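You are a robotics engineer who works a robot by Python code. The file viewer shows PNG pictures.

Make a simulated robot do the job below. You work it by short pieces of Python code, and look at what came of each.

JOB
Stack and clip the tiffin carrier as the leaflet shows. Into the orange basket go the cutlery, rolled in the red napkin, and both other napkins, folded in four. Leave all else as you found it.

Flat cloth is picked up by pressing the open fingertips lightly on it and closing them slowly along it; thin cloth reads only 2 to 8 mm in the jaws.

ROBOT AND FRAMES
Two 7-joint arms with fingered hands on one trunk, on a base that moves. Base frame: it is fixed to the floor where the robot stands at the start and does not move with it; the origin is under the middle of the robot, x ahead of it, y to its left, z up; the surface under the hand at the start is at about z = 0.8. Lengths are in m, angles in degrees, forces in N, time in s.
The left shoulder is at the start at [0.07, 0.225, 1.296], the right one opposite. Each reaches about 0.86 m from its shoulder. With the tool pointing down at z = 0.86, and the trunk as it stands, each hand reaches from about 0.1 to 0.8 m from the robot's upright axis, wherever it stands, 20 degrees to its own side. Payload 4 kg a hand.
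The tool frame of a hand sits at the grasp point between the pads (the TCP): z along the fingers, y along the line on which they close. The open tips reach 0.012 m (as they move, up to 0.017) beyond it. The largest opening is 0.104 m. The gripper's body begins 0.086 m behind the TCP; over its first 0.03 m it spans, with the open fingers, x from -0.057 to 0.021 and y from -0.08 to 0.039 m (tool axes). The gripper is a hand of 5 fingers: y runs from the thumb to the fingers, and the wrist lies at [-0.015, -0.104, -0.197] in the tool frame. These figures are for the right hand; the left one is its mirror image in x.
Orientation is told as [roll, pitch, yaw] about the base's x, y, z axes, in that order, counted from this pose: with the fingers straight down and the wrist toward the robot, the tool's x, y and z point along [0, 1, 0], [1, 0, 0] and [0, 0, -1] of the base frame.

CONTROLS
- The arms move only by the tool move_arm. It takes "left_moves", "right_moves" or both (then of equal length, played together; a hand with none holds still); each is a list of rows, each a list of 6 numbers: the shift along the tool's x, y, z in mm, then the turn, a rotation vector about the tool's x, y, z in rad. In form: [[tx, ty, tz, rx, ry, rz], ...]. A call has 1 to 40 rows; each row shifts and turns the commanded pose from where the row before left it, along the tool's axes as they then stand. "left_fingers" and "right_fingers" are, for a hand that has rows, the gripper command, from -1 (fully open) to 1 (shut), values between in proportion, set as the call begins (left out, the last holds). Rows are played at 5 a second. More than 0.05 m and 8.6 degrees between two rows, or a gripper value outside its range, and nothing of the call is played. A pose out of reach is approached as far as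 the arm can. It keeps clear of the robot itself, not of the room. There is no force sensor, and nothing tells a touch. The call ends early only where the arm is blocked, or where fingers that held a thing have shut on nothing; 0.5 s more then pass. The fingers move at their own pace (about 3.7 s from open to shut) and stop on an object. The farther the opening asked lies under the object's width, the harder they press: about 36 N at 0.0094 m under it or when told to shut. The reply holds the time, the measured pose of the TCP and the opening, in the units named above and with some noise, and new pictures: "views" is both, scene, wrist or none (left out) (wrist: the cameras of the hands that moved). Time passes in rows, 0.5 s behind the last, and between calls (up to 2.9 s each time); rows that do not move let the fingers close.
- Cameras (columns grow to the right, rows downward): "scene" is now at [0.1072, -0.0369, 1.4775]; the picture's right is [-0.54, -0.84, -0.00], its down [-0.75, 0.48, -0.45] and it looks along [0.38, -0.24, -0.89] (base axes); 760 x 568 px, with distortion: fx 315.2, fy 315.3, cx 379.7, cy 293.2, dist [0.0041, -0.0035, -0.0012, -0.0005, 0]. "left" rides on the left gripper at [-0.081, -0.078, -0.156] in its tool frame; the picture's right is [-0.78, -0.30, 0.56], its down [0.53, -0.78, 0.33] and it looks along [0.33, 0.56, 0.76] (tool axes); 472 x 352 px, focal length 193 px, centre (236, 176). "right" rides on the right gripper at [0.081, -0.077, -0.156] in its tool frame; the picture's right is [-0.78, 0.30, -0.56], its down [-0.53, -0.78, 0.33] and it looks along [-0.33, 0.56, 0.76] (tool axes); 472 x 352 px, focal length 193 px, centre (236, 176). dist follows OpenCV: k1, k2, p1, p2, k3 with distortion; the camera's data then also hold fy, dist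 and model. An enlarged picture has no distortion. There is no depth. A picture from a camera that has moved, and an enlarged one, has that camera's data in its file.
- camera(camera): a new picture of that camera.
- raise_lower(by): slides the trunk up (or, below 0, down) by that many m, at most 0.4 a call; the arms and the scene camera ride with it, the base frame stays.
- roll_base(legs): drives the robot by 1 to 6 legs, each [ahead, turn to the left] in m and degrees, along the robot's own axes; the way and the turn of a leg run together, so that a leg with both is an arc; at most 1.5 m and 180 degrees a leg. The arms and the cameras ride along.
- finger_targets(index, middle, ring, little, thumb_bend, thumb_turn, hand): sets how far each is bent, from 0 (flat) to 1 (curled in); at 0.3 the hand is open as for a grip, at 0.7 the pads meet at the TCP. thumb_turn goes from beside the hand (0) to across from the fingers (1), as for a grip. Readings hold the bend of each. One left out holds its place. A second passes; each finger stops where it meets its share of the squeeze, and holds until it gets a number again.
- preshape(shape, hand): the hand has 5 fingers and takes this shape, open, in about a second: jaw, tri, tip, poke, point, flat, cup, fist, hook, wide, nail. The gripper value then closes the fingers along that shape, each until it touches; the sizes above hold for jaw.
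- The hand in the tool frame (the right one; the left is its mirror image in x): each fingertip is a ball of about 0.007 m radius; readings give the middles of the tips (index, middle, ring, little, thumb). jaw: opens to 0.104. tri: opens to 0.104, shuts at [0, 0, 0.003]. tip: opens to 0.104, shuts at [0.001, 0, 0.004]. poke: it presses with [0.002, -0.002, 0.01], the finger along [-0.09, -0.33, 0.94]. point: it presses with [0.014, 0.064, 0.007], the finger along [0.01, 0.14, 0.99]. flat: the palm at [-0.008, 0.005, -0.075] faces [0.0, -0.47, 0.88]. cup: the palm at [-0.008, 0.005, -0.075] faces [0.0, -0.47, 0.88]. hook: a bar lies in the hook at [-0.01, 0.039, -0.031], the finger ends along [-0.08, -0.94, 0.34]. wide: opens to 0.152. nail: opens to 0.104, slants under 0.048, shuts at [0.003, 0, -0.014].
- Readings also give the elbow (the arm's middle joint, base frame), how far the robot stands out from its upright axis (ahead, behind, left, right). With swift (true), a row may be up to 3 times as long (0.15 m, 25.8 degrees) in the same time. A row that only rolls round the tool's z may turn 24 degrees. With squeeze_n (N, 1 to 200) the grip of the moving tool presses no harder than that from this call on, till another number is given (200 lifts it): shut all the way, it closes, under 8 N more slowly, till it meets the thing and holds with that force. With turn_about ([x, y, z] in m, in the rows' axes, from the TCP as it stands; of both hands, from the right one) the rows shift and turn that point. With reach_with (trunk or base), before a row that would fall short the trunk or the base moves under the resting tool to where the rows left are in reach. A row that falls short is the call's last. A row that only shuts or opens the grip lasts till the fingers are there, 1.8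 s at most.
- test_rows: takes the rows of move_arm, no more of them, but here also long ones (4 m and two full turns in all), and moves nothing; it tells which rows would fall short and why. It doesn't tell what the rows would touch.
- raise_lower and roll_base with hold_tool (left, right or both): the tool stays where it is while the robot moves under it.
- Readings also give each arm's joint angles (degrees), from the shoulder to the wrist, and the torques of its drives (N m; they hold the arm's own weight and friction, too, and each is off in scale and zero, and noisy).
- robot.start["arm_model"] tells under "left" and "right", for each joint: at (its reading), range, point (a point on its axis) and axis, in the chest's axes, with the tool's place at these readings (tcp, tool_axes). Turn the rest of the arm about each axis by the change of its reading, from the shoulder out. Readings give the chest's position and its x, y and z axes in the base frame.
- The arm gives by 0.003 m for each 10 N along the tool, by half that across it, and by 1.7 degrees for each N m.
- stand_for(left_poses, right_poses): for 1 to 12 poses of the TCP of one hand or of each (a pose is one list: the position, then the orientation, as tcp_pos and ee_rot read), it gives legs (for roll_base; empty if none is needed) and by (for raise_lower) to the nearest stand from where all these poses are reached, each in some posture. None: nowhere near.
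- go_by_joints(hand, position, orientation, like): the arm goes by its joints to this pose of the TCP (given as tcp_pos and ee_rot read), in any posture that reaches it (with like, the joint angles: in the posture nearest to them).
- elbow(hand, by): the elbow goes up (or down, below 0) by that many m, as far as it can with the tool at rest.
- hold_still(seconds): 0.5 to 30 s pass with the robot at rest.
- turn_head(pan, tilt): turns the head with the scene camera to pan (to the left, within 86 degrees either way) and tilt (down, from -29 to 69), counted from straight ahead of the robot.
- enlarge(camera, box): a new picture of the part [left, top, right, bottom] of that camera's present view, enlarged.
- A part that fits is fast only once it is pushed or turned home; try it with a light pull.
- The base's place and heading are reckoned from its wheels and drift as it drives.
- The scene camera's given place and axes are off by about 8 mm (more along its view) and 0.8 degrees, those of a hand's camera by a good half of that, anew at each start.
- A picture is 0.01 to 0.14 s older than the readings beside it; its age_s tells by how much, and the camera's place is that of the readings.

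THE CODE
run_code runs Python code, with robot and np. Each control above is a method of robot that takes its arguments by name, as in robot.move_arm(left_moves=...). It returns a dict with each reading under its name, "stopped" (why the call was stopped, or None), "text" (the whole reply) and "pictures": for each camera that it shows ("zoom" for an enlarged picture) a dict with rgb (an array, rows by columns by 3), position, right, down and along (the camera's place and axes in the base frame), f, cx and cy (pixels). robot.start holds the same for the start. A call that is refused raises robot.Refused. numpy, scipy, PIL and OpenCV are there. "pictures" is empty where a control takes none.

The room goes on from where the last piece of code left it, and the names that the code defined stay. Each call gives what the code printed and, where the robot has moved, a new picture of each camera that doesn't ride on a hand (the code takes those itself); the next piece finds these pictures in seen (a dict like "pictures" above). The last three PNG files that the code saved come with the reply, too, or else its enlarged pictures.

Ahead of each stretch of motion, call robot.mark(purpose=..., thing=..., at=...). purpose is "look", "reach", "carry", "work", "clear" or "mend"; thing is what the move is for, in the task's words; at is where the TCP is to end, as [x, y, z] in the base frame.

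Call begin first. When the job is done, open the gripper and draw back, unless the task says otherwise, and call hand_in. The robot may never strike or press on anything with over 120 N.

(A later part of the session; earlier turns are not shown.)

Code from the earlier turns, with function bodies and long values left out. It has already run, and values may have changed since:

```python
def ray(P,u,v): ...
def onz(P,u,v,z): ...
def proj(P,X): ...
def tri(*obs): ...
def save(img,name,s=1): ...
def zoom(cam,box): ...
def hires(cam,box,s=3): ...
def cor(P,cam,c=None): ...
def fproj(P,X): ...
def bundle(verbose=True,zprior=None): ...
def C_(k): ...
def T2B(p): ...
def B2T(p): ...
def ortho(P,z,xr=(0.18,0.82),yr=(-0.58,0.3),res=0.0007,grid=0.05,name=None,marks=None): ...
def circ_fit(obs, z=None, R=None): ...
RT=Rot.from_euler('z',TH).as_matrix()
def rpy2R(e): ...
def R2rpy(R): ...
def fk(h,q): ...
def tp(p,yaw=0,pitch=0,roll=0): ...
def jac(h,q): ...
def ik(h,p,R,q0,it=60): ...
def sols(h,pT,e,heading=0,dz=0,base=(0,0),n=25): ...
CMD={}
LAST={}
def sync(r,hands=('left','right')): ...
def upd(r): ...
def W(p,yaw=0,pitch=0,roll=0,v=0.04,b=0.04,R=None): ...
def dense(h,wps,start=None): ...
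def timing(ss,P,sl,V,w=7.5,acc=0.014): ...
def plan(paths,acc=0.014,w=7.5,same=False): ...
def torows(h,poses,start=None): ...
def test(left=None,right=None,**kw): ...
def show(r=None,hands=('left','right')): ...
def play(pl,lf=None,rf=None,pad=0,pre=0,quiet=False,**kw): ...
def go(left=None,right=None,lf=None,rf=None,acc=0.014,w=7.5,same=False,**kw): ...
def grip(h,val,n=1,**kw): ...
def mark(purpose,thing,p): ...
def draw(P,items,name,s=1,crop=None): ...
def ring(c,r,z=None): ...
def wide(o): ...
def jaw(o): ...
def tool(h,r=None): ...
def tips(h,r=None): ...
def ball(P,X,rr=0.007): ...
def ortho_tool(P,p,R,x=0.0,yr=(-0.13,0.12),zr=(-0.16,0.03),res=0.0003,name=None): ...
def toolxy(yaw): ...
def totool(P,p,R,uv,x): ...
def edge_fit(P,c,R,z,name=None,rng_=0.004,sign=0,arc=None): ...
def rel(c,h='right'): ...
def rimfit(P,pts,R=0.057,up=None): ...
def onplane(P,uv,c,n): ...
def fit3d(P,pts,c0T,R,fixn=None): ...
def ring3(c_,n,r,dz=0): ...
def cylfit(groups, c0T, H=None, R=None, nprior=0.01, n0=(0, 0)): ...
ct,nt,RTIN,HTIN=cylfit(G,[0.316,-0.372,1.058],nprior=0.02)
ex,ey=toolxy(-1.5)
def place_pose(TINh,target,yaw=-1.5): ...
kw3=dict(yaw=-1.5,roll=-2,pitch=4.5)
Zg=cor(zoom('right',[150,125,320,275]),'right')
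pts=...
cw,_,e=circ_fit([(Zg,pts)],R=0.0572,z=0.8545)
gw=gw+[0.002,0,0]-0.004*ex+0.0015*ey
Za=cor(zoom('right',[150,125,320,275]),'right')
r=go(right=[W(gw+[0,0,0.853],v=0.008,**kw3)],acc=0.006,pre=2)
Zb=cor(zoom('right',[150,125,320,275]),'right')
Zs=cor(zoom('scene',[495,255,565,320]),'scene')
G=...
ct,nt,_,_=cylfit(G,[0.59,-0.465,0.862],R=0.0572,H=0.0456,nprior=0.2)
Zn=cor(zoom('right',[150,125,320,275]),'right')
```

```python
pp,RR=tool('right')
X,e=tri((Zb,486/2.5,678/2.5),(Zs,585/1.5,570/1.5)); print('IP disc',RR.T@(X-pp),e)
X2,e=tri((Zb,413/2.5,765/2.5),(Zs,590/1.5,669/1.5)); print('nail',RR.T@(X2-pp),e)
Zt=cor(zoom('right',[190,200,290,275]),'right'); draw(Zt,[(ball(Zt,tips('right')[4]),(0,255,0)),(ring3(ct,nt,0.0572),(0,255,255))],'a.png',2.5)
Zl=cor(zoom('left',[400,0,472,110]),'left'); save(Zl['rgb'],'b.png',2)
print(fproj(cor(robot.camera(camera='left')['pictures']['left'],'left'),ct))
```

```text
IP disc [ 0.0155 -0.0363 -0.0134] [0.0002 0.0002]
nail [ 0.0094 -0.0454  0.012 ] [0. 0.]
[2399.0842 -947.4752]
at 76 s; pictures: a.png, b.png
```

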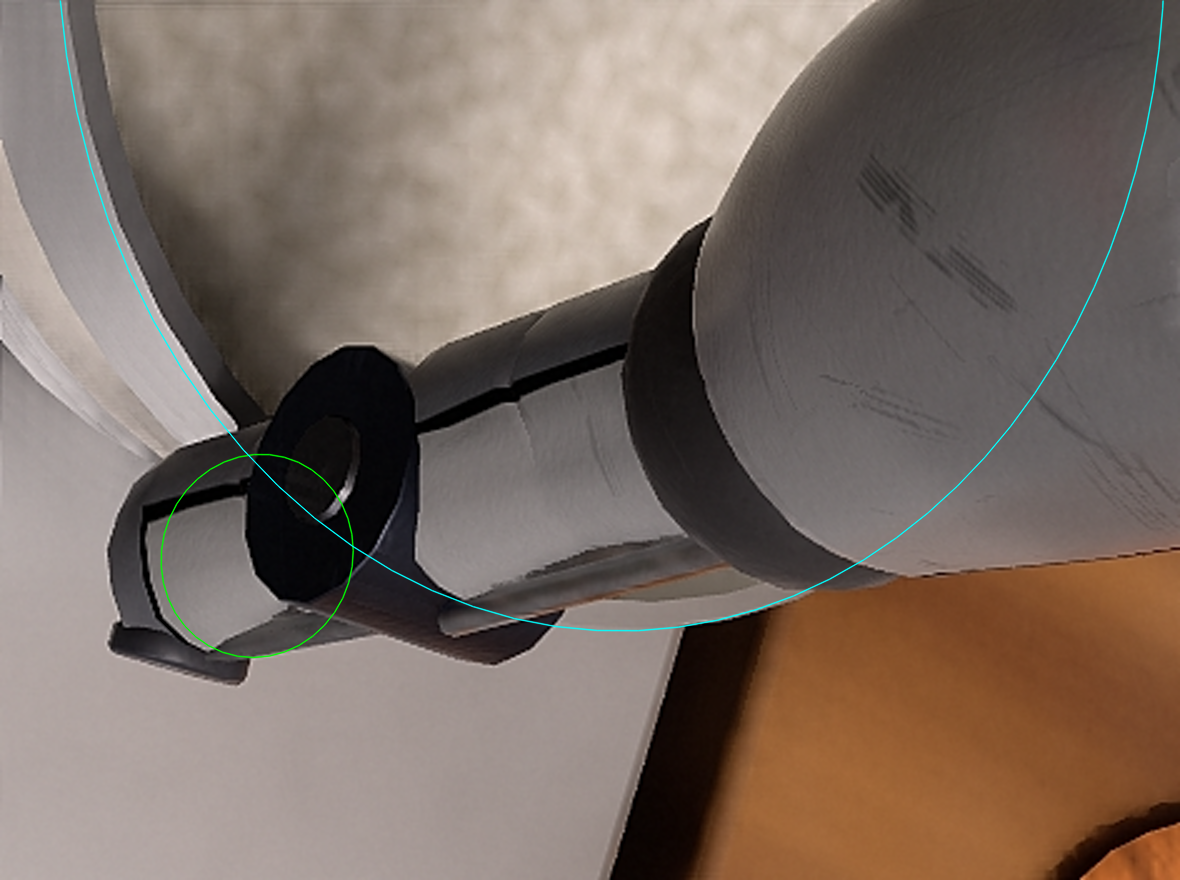

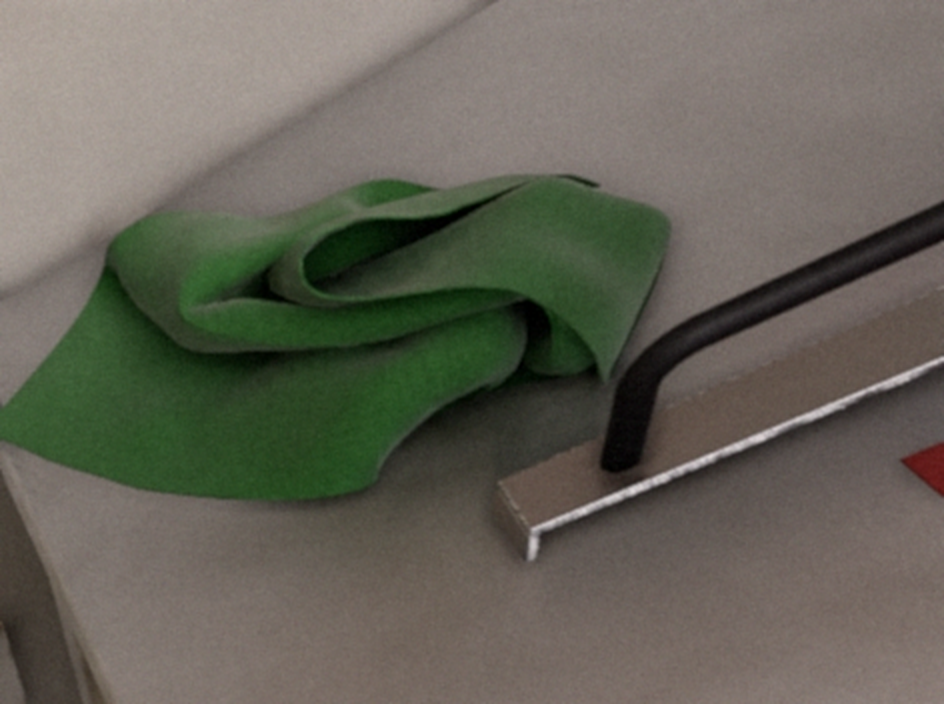

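```python
mark('mend','white tin',[0.645,-0.464,0.845])
r=go(right=[W(gw+[0,0,0.841],v=0.006,**kw3)],acc=0.006,quiet=True)
r=upd(robot.finger_targets(thumb_bend=0.2,hand='right')); print(r['right_fingertips'],r['right_bend'])
r=go(right=[W(gw+[0.005,0,0.85],v=0.01,b=0.004,**kw3),W(gw+[0.006,0,0.88],v=0.02,**kw3)],quiet=True)
kw4=dict(yaw=-1.5,roll=0,pitch=10)
r=go(right=[W([0.645,-0.463,0.876],v=0.012,**kw4)],rf=wide(0.03),pad=3,squeeze_n=40)
print(r['right_fingertips'],r['right_bend'])
Zg=cor(zoom('right',[90,140,330,352]),'right')
draw(Zg,[(ring(cw,0.0572),(0,255,255))]+[(ball(Zg,t),(0,255,0)) for t in tips('right')],'a.png',2.5)
```

```text
[[0.007, 0.0799, -0.0115], [-0.0091, 0.0797, -0.0117], [-0.0259, 0.0831, -0.0166], [-0.0448, 0.0767, -0.0367], [0.0045, -0.0563, 0.003]] [0.16, 0.18, 0.13, 0.0, 0.32, 0.96]
right T [ 0.6452 -0.4625  0.8764] rpy [ 0.2  9.9 -1.5] err mm [0.2 0.5 0.4] w 0.0267 q [41.6, 50.4, -74.6, 27.1, 112.3, -27.6, -24.2] elb [ 0.34 -0.39  1.27]
t 81.5 chest z 1.4359 stopped None
[[0.0052, 0.0188, 0.0041], [-0.0102, 0.0208, 0.0041], [-0.0268, 0.0225, -0.0003], [-0.0427, 0.0234, -0.012], [0.0, -0.0189, 0.0027]] [0.61, 0.6, 0.58, 0.59, 0.6, 1.0]
at 81 s; pictures: scene, a.png
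```

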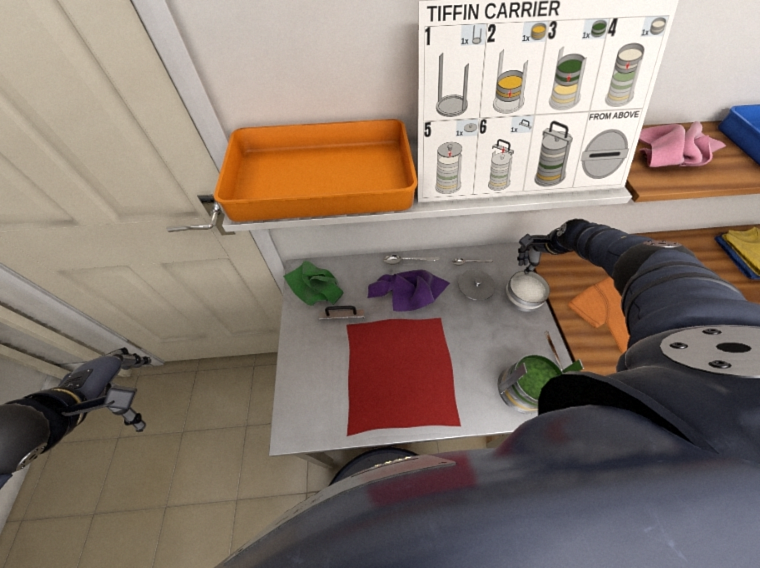

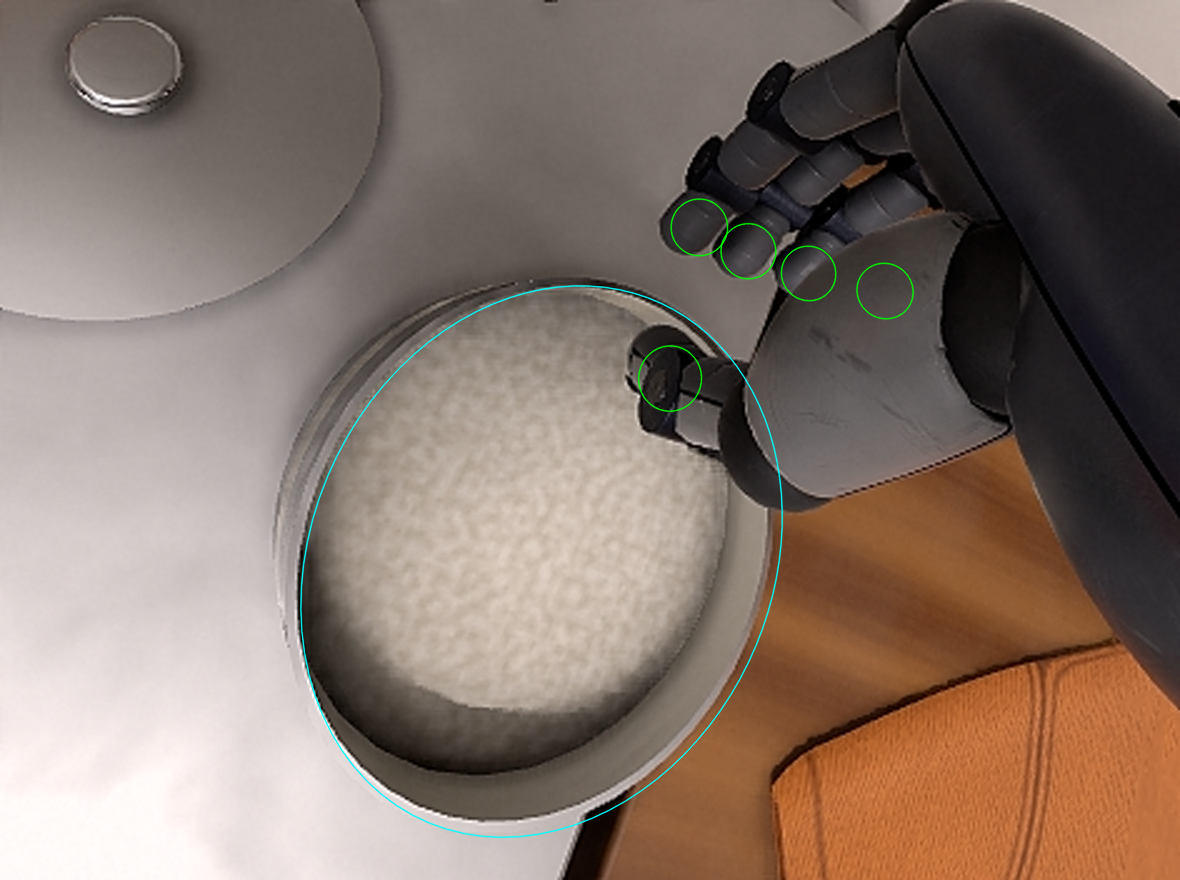

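```python
pts=[(u/2.5,v/2.5) for u,v in [(296,590),(325,440),(420,330),(560,278),(660,297),(769,520),(740,655),(650,777),(490,833),(390,803),(320,715)]]
print(circ_fit([(Zg,pts)],R=0.0572))
cw,_,e=circ_fit([(Zg,pts)],R=0.0572,z=0.8545);print(cw,e)
gw=np.array([cw[0],cw[1],0])+0.056*ey+0.002*ex
test(right=[W(gw+[0,0,0.8455],v=0.015,**kw4)])
def armpts(h,poses,q0=None):
    q=np.array(q0 if q0 is not None else LAST[h+'_joint angles']); ch=np.array(LAST['chest position']); A=np.array(LAST['chest axes']).T; out=[]
    for p_,R_ in poses:
        q,ok,pts=ik(h,A.T@(p_-ch),A.T@R_,q); out.append((ok,q.copy(),pts@A.T+ch))
    return out
def shelfgap(h,poses):
    # least distance of the forearm and hand axis from the shelf board (front 0.567, z 1.178..1.2)
    res=[]
    for (ok,q,pts),(p_,R_) in zip(armpts(h,poses),poses):
        e,w=B2T(pts[3]),B2T(pts[5]); kn=B2T(p_+R_@np.array([0,0.03,-0.07]))
        S=np.vstack([np.linspace(e,w,20),np.linspace(w,kn,10)])
        d=np.hypot(np.maximum(0.567-S[:,0],0),np.maximum(np.maximum(1.178-S[:,2],S[:,2]-1.2),0))
        res.append(round(float(d.min()),3) if ok else None)
    return res
print(shelfgap('right',[CMD['right']]))
```

```text
(array([ 0.5889, -0.4643,  0.8544]), np.float64(0.0572), np.float64(0.0015854620950149709))
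[ 0.5889 -0.4643  0.8545] 0.0016285683774535584
3 rows: right hand would fall short: row 2, 3 (row 2: the arm is stretched; short by 0.005 m and 0.0 degrees; the last pose is in reach with the trunk moved by -0.15 m; with reach_with the robot looks for a place from which the rows are in reach)
right fingertips at the last pose, as now bent (base frame): [[0.519, -0.617, 0.838], [0.516, -0.633, 0.838], [0.514, -0.65, 0.842], [0.512, -0.666, 0.853], [0.482, -0.612, 0.847]]
[0.066]
at 81 s; pictures: scene
```

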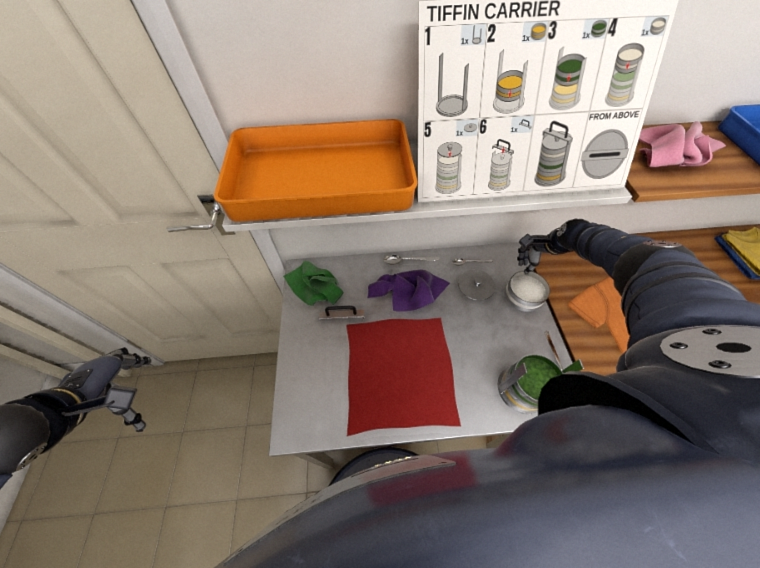

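```python
r=upd(robot.raise_lower(by=-0.0305)); sync(r); show(r,['right'])
CMD['right']=(T2B([0.6452,-0.463,0.846]),RT@rpy2R([0,10,-1.5])) if False else CMD['right']
r=grip('right',1.0,n=1,squeeze_n=40)
print(r['right_fingertips'],r['right_bend'],r['right_joint torques']); rel(cw)
Za=cor(zoom('right',[90,140,330,352]),'right')
draw(Za,[(ring(cw,0.0572),(0,255,255))]+[(ball(Za,t),(0,255,0)) for t in tips('right')],'a.png',2.5)
```

```text
right T [ 0.6449 -0.4627  0.8464] rpy [ 0.2  9.9 -1.6] err mm [0. 0. 0.] w 0.0283 q [42.2, 50.5, -76.8, 27.0, 114.5, -27.2, -24.7] elb [ 0.34 -0.39  1.24]
t 82.5 chest z 1.4057 stopped None
right T [ 0.6451 -0.4626  0.8463] rpy [ 0.1  9.9 -1.5] err mm [ 0.3  0.2 -0.1] w 0.0 q [42.3, 50.5, -76.8, 27.0, 114.4, -27.3, -24.7] elb [ 0.34 -0.39  1.24]
t 84.0 chest z 1.4057 stopped None
[[0.0056, 0.0036, 0.0043], [-0.0108, 0.0058, 0.004], [-0.0276, 0.0025, 0.002], [-0.0432, 0.0043, -0.0116], [0.0002, -0.0053, 0.0028]] [0.7, 0.7, 0.71, 0.71, 0.7, 1.0] [11.46, 10.38, 3.12, -2.34, 0.3, 0.65, -0.1]
   gap -0.0044 z 0.8415 along 0.0589 side 0.0088
   gap -0.0024 z 0.8413 along 0.0611 side -0.0076
   gap -0.0009 z 0.8439 along 0.0582 side -0.0244
   gap 0.0101 z 0.8569 along 0.0623 side -0.0400
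   gap -0.0135 z 0.8445 along 0.0504 side 0.0034
at 84 s; pictures: scene, a.png
```

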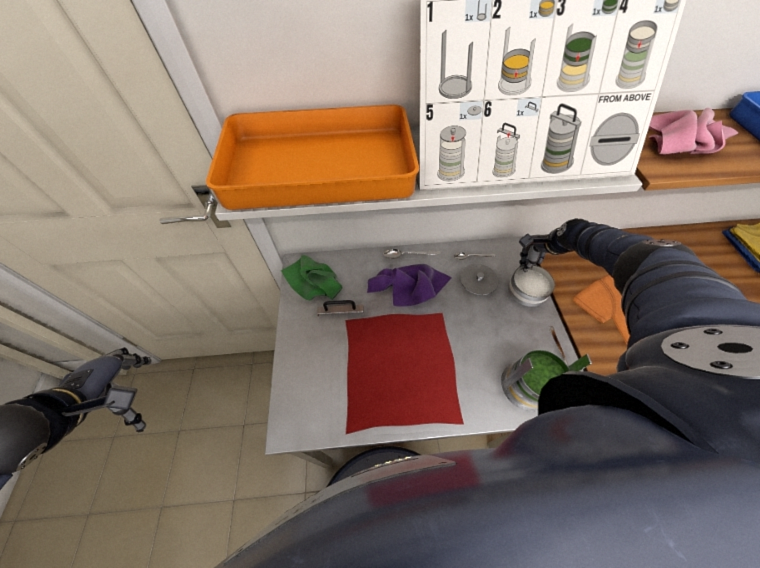

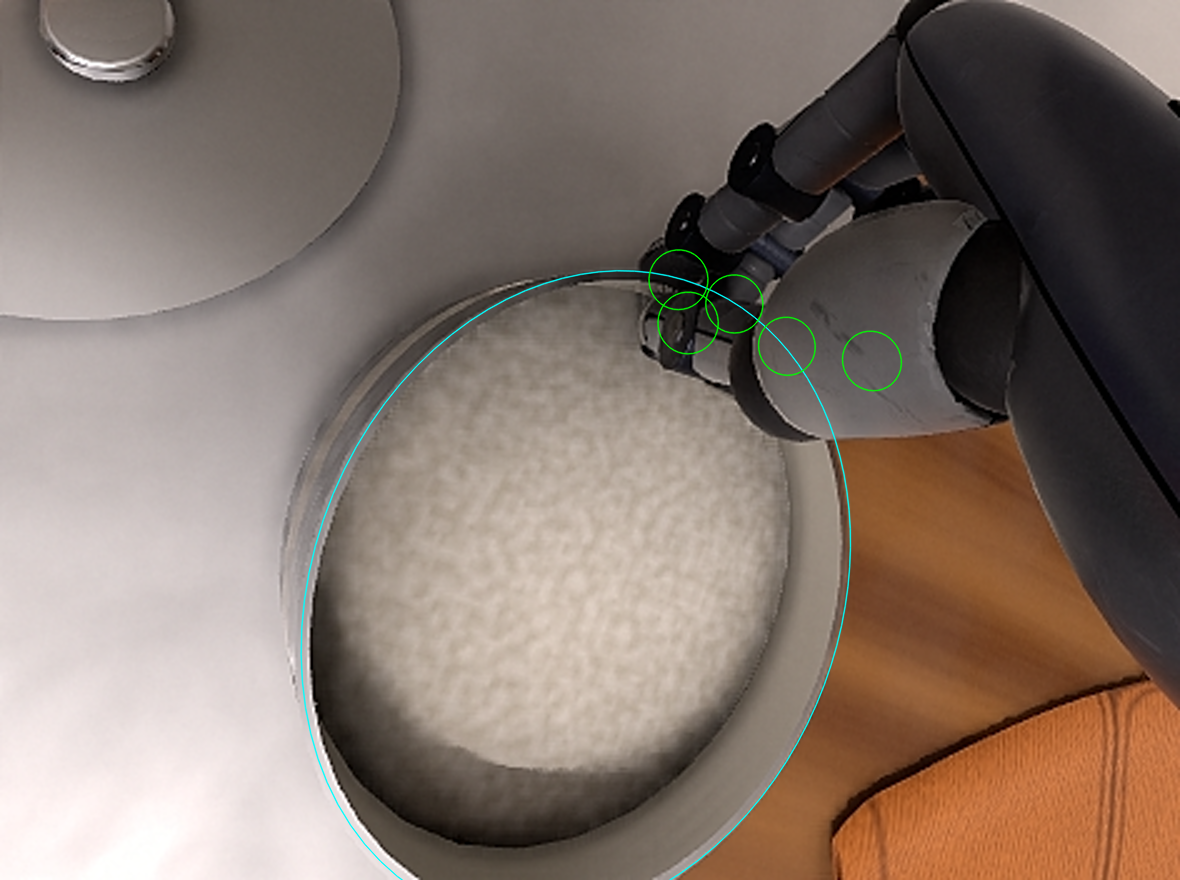

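```python
mark('carry','white tin',[0.366,-0.368,0.947])
r=go(right=[W([0.645,-0.4627,0.856],v=0.008,b=0.004,**kw4),W([0.635,-0.460,0.868],v=0.008,**kw4)],acc=0.006)
print(r['right_fingertips'],r['right_bend'],r['right_joint torques'])
Zb=cor(zoom('right',[90,140,330,352]),'right')
Zs=cor(zoom('scene',[495,245,575,320]),'scene')
save(np.clip(np.dstack([Za['rgb'].mean(2),Zb['rgb'].mean(2),Zb['rgb'].mean(2)])*1.1,0,255),'d2.png',2)
save(Zb['rgb'],'a.png',2.5); save(Zs['rgb'],'b.png',1.5)
```

```text
right T [ 0.6353 -0.4604  0.8669] rpy [-0.3 10.1 -1.4] err mm [ 0.3 -0.4 -1.1] w 0.0 q [44.5, 58.8, -83.9, 42.2, 106.0, -24.0, -9.4] elb [ 0.33 -0.43  1.27]
t 85.4 chest z 1.4057 stopped None
[[0.0053, 0.0038, 0.005], [-0.0093, 0.0063, 0.0031], [-0.0277, -0.0012, -0.0008], [-0.0429, 0.0021, -0.012], [0.0002, -0.0049, 0.0031]] [0.69, 0.71, 0.72, 0.72, 0.71, 1.0] [13.0, 11.2, 4.83, -2.57, 0.26, 0.63, -0.08]
at 85 s; pictures: scene, d2.png, a.png, b.png
```

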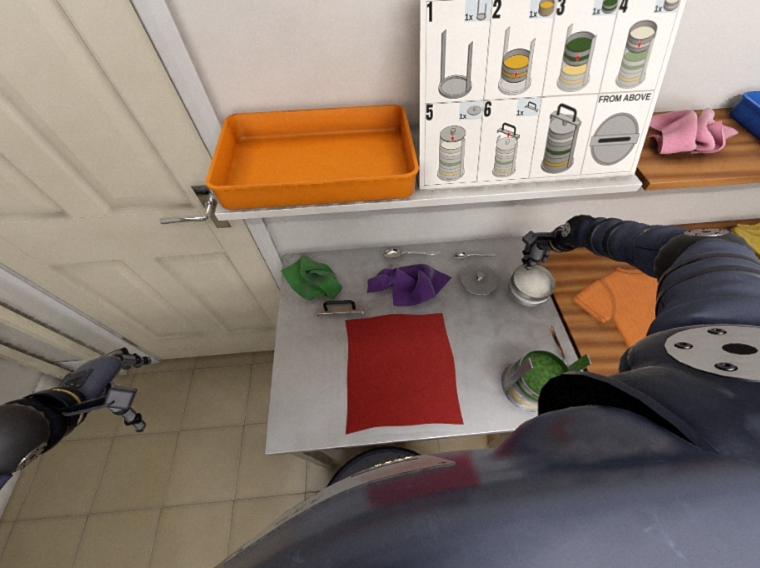

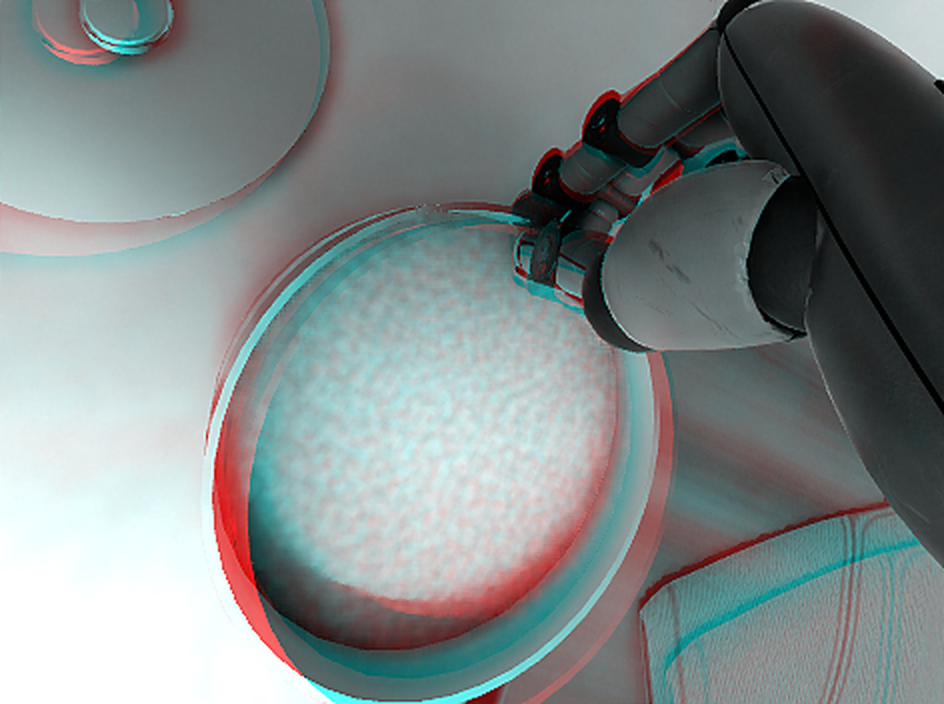

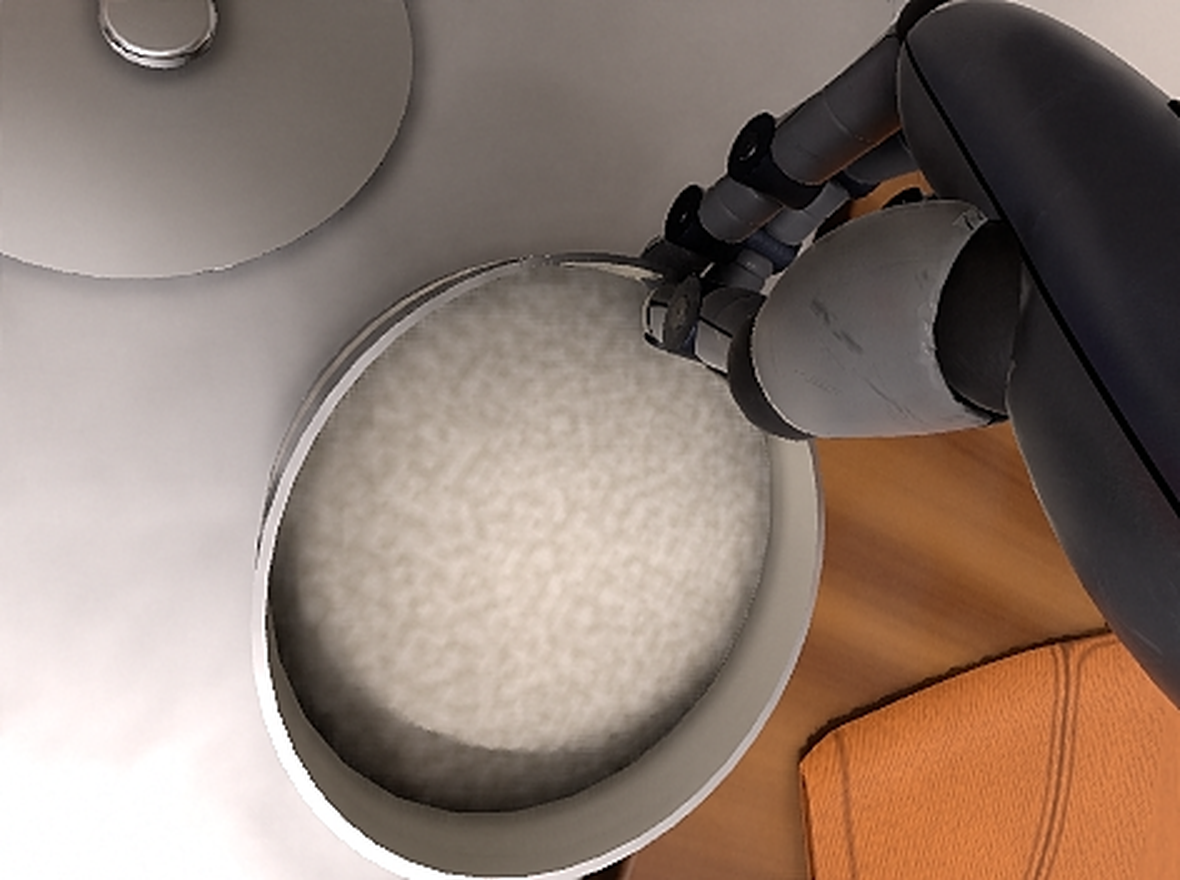

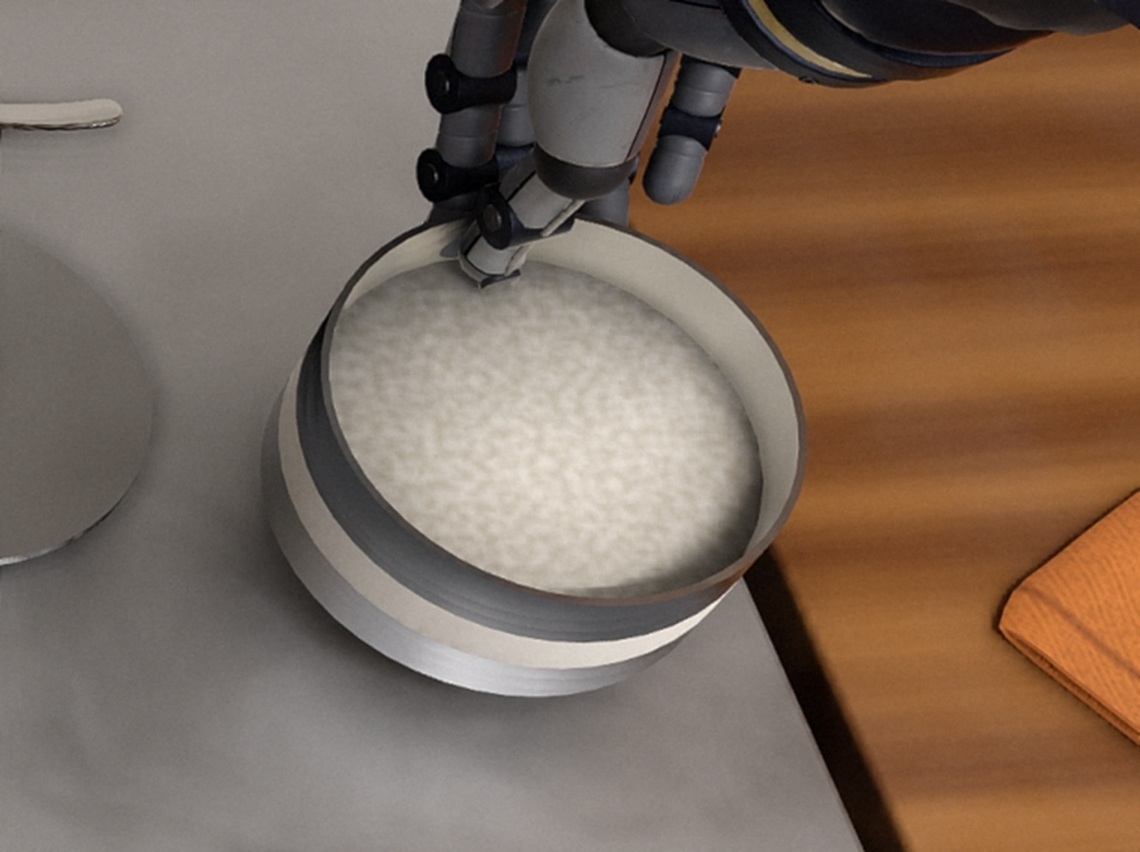

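```python
G=[(Zb,2.5,'ro',[(252,610),(280,470),(370,340),(500,262),(600,254),(824,520),(795,660),(710,785),(600,862),(370,852),(280,755)]),(Zb,2.5,'ri',[(267,610),(293,478),(380,348),(815,520),(785,655),(700,778),(595,853),(500,876),(378,840),(292,745)]),
(Zs,1.5,'ro',[(320,345),(345,280),(410,230),(640,228),(740,300),(806,435),(775,540),(690,593),(600,606),(490,580),(380,495)]),(Zs,1.5,'bo',[(261,470),(275,395),(295,570),(400,662),(530,696),(630,676)])]
ct,nt,_,_=cylfit(G,[0.58,-0.46,0.862],R=0.0572,H=0.0456,nprior=0.3)
for t in tips('right'):
    d=t-ct; print('depth %.4f rad %.4f'%(-d@nt,np.linalg.norm(d-nt*(d@nt))), B2T(d))
print('lowest foot z',min(p[2] for p in ring3(ct,nt,0.053,-0.054)))
draw(Zs,[(ring3(ct,nt,RTIN),(0,255,255)),(ring3(ct,nt,RTIN,-HTIN),(255,0,255))],'b.png',1.5)
```

```text
rim centre [ 0.5787 -0.4547  0.8705] n [-0.0708  0.0543  0.996 ] R 0.0572 H 0.0456 t 0.0020 res mm 0.62
depth 0.0134 rad 0.0588 [ 0.0596 -0.0005 -0.0092]
depth 0.0129 rad 0.0630 [ 0.062  -0.0151 -0.0077]
depth 0.0081 rad 0.0637 [ 0.0549 -0.0333 -0.0024]
depth -0.0012 rad 0.0774 [ 0.0597 -0.0486  0.0081]
depth 0.0097 rad 0.0509 [ 0.0512 -0.0054 -0.0058]
lowest foot z 0.8119745898267262
at 85 s; pictures: b.png
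```

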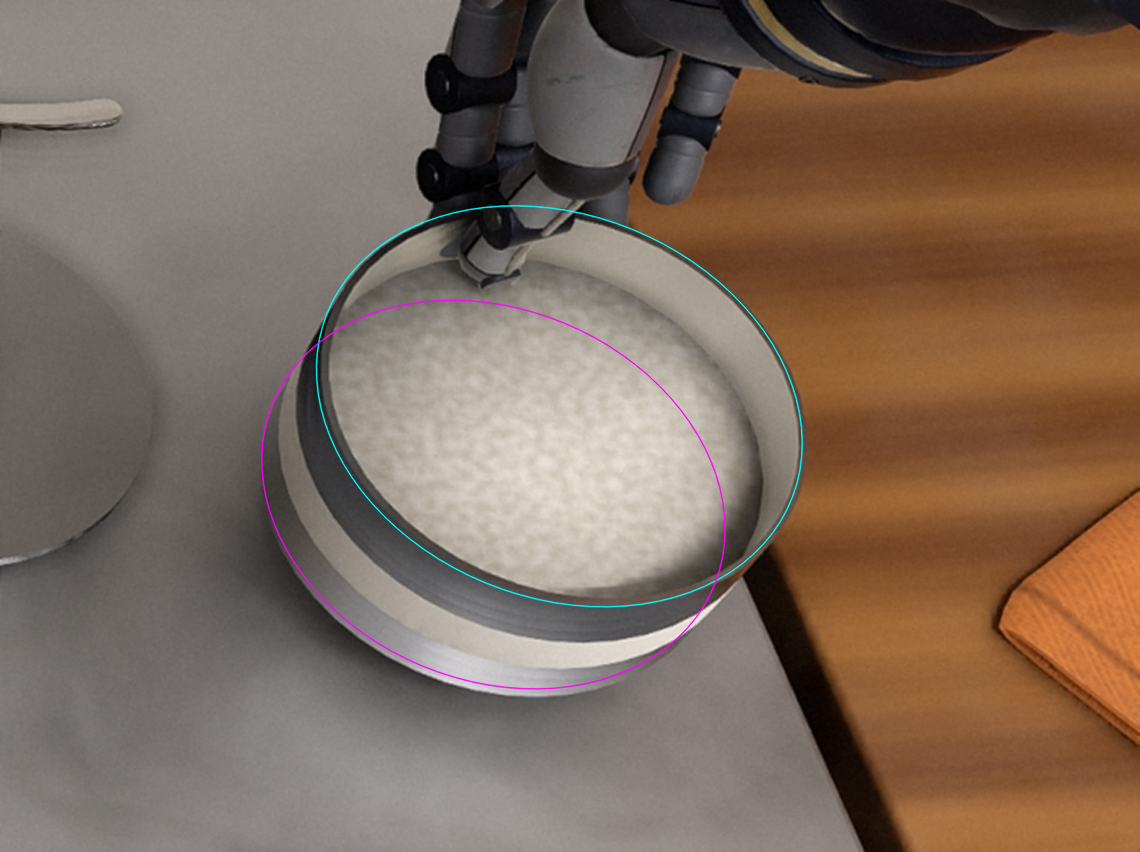

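```python
pp,RR=tool('right'); TIN=(RR.T@(ct-pp),RR.T@nt); print(TIN)
kw5=dict(yaw=-1.5,roll=2.5,pitch=13.5); R_=rpy2R([2.5,13.5,-1.5])
FC=np.array([0.3093,-0.3695])
gx=np.array([*FC,0.907])-R_@(TIN[0]-TIN[1]*0.048); print(gx,R_@TIN[1]); zs=gx[2]; gx[2]=0
path=[W([0.56,-0.44,0.905],v=0.028,b=0.05,**kw4),W([0.47,-0.39,1.055],v=0.03,b=0.07,**kw5),W(gx+[0,0,1.053],v=0.028,**kw5)]
test(right=path,acc=0.007)
pl=plan({'right':path},acc=0.007)['right']; print(shelfgap('right',pl))
for p_,R_ in pl[5:]: 
    c_=B2T(p_+R_@TIN[0]); print(c_, 'bottom',round(c_[2]-0.054,3),'dist R upright',round(np.hypot(c_[0]-0.319,c_[1]+0.43)-0.057,3))
```

```text
(array([ 0.0043, -0.0565,  0.0064]), array([ 0.0475, -0.2456, -0.9682]))
[ 0.3649 -0.3753  0.9478] [-0.0124  0.0055  0.9999]
17 rows: every row is in reach
right fingertips at the last pose, as now bent (base frame): [[0.259, -0.453, 1.047], [0.255, -0.469, 1.048], [0.244, -0.485, 1.053], [0.245, -0.501, 1.062], [0.248, -0.457, 1.051]]
[0.077, 0.078, 0.081, 0.086, 0.09, 0.092, 0.089, 0.086, 0.083, 0.082, 0.088, 0.102, 0.122, 0.142, 0.157, 0.166, 0.169]
[ 0.4925 -0.4273  0.9303] bottom 0.876 dist R upright 0.117
[ 0.4768 -0.4193  0.9541] bottom 0.9 dist R upright 0.101
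[ 0.4625 -0.4112  0.9787] bottom 0.925 dist R upright 0.088
[ 0.4481 -0.4032  1.0033] bottom 0.949 dist R upright 0.075
[ 0.4318 -0.3952  1.0267] bottom 0.973 dist R upright 0.061
[ 0.4112 -0.3875  1.0461] bottom 0.992 dist R upright 0.045
[ 0.3875 -0.3812  1.0577] bottom 1.004 dist R upright 0.027
[ 0.3611 -0.3766  1.0612] bottom 1.007 dist R upright 0.011
[ 0.3382 -0.3734  1.0607] bottom 1.007 dist R upright 0.003
[ 0.3218 -0.3711  1.0604] bottom 1.006 dist R upright 0.002
[ 0.312  -0.3697  1.0602] bottom 1.006 dist R upright 0.004
[ 0.3087 -0.3692  1.0602] bottom 1.006 dist R upright 0.005
at 85 s; pictures: scene
```

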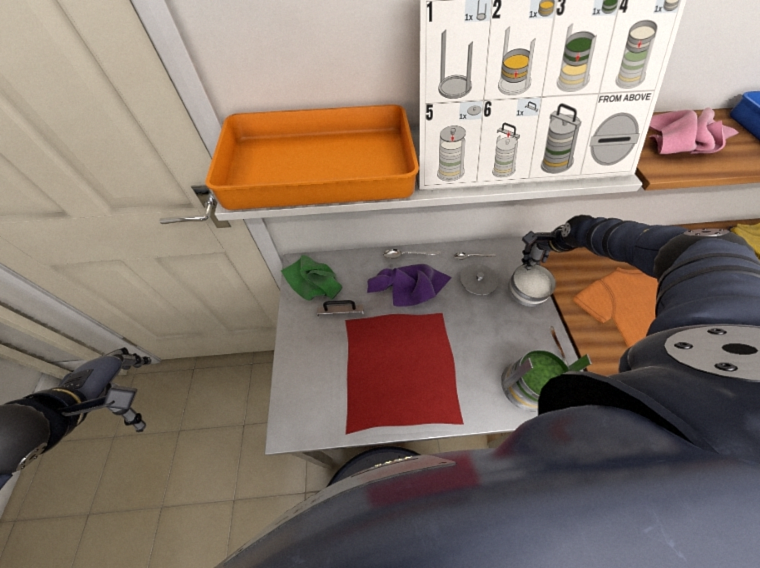

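```python
path=[W([0.56,-0.44,0.905],v=0.028,b=0.05,**kw4),W([0.47,-0.39,1.062],v=0.03,b=0.07,**kw5),W(gx+[0,0,1.06],v=0.028,**kw5)]
r=go(right=path,acc=0.007)
print(r['right_fingertips'],r['right_bend'])
Zf=cor(zoom('right',[70,150,310,352]),'right'); Zs=cor(zoom('scene',[490,300,620,420]),'scene')
pp,RR=tool('right'); ct=pp+RR@TIN[0]; nt=RR@TIN[1]
its=[(ring3(ct,nt,RTIN),(0,255,255)),(ring3(ct,nt,RTIN,-0.048),(255,0,255)),(ring([*FC,0.907],0.0572),(255,0,0))]
draw(Zf,its,'a.png',2.5); draw(Zs,its,'b.png',1.5)
```

```text
right T [ 0.3657 -0.3761  1.0601] rpy [ 2.2 13.7 -1.4] err mm [ 0.8 -0.8  0.1] w 0.0 q [55.7, 116.0, -97.9, 131.7, 50.4, -33.5, 55.4] elb [ 0.11 -0.52  1.47]
t 89.3 chest z 1.4046 stopped None
[[0.0053, 0.0038, 0.005], [-0.0093, 0.0063, 0.0031], [-0.027, -0.0007, 0.0009], [-0.0429, 0.0021, -0.012], [0.0002, -0.0049, 0.0031]] [0.7, 0.71, 0.72, 0.72, 0.71, 1.0]
at 89 s; pictures: scene, a.png, b.png
```

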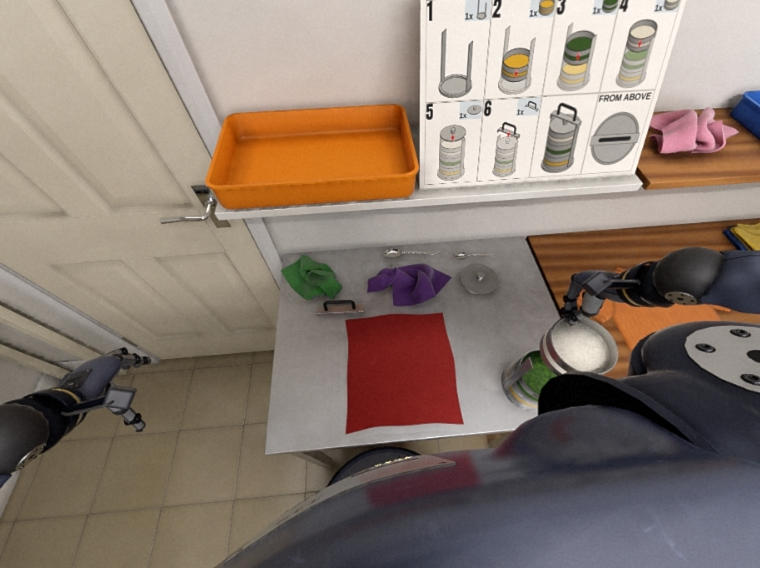

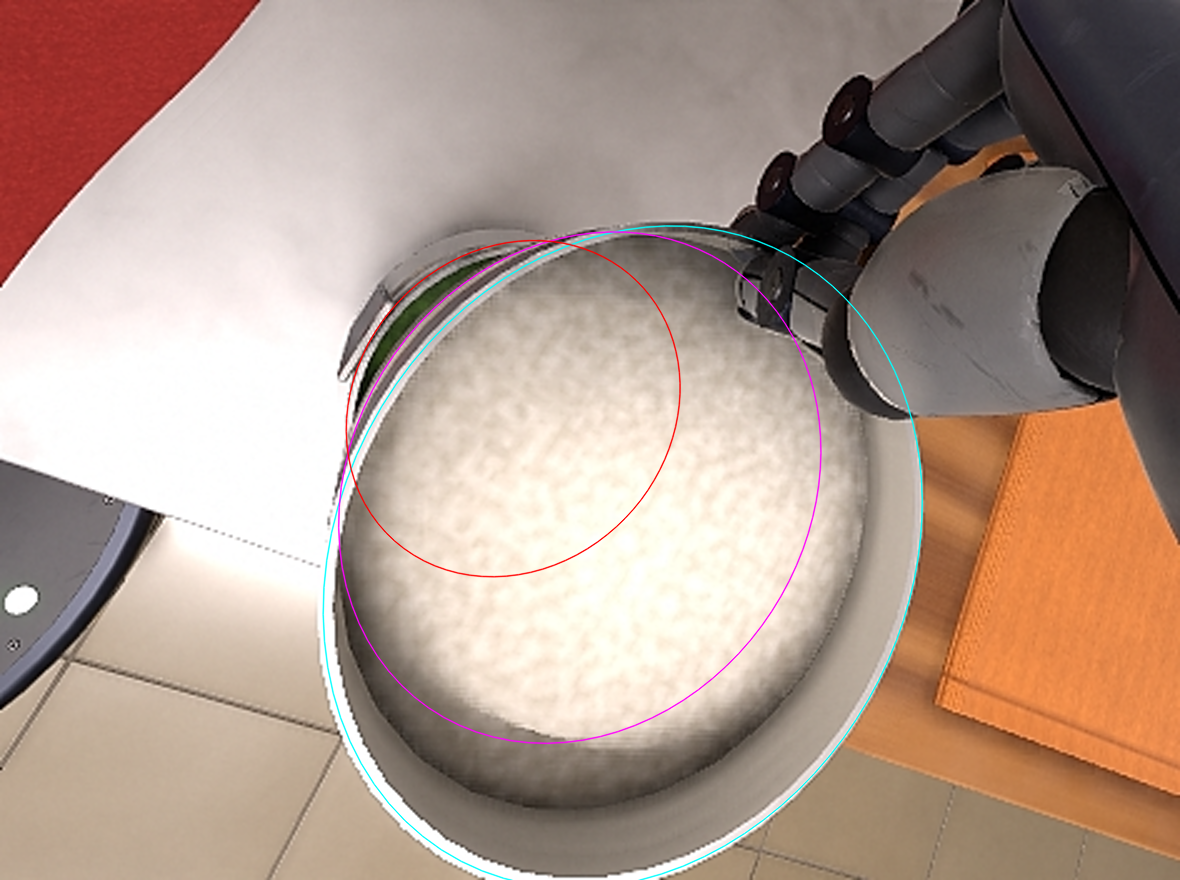

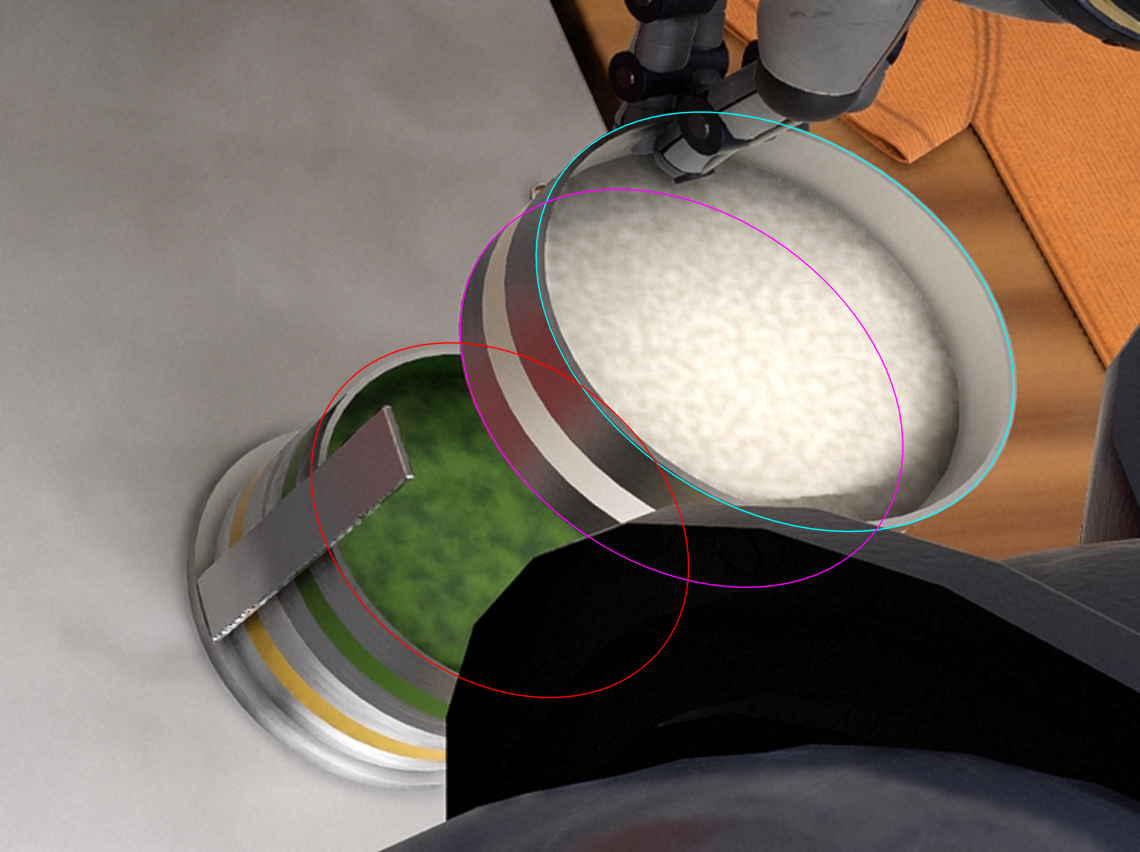

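```python
r=go(right=[W(gx+[0,0,1.035],v=0.012,b=0,**kw5),W(gx+[0,0,1.01],v=0.012,b=0,**kw5),W(gx+[0,0,zs+0.016],v=0.02,b=0,**kw5),W(gx+[0,0,zs-0.002],v=0.006,**kw5)],acc=0.007)
print(r['right_joint torques'],r['right_fingertips'])
pp,RR=tool('right'); ct=pp+RR@TIN[0]; nt=RR@TIN[1]; print(B2T(ct),B2T(nt))
Zf=cor(zoom('right',[70,150,310,352]),'right'); Zs=cor(zoom('scene',[490,320,600,420]),'scene')
its=[(ring([*FC,0.9555],0.0572),(255,0,0))]
draw(Zf,its,'a.png',2.5); draw(Zs,its,'b.png',1.5)
```

```text
right T [ 0.3657 -0.3755  0.9469] rpy [ 2.2 13.7 -1.4] err mm [ 0.8 -0.2  1.1] w 0.0 q [65.7, 99.6, -124.1, 118.3, 18.7, -27.3, 83.7] elb [ 0.17 -0.53  1.41]
t 91.9 chest z 1.4049 stopped None
[1.49, 4.84, 4.19, 0.55, -0.12, 0.25, -0.08] [[0.0053, 0.0038, 0.005], [-0.0089, 0.0051, 0.0035], [-0.027, -0.0007, 0.0009], [-0.0429, 0.0021, -0.012], [0.0002, -0.0049, 0.0031]]
[ 0.3096 -0.3696  0.9542] [-0.0088  0.0105  0.9999]
at 92 s; pictures: scene, a.png, b.png
```

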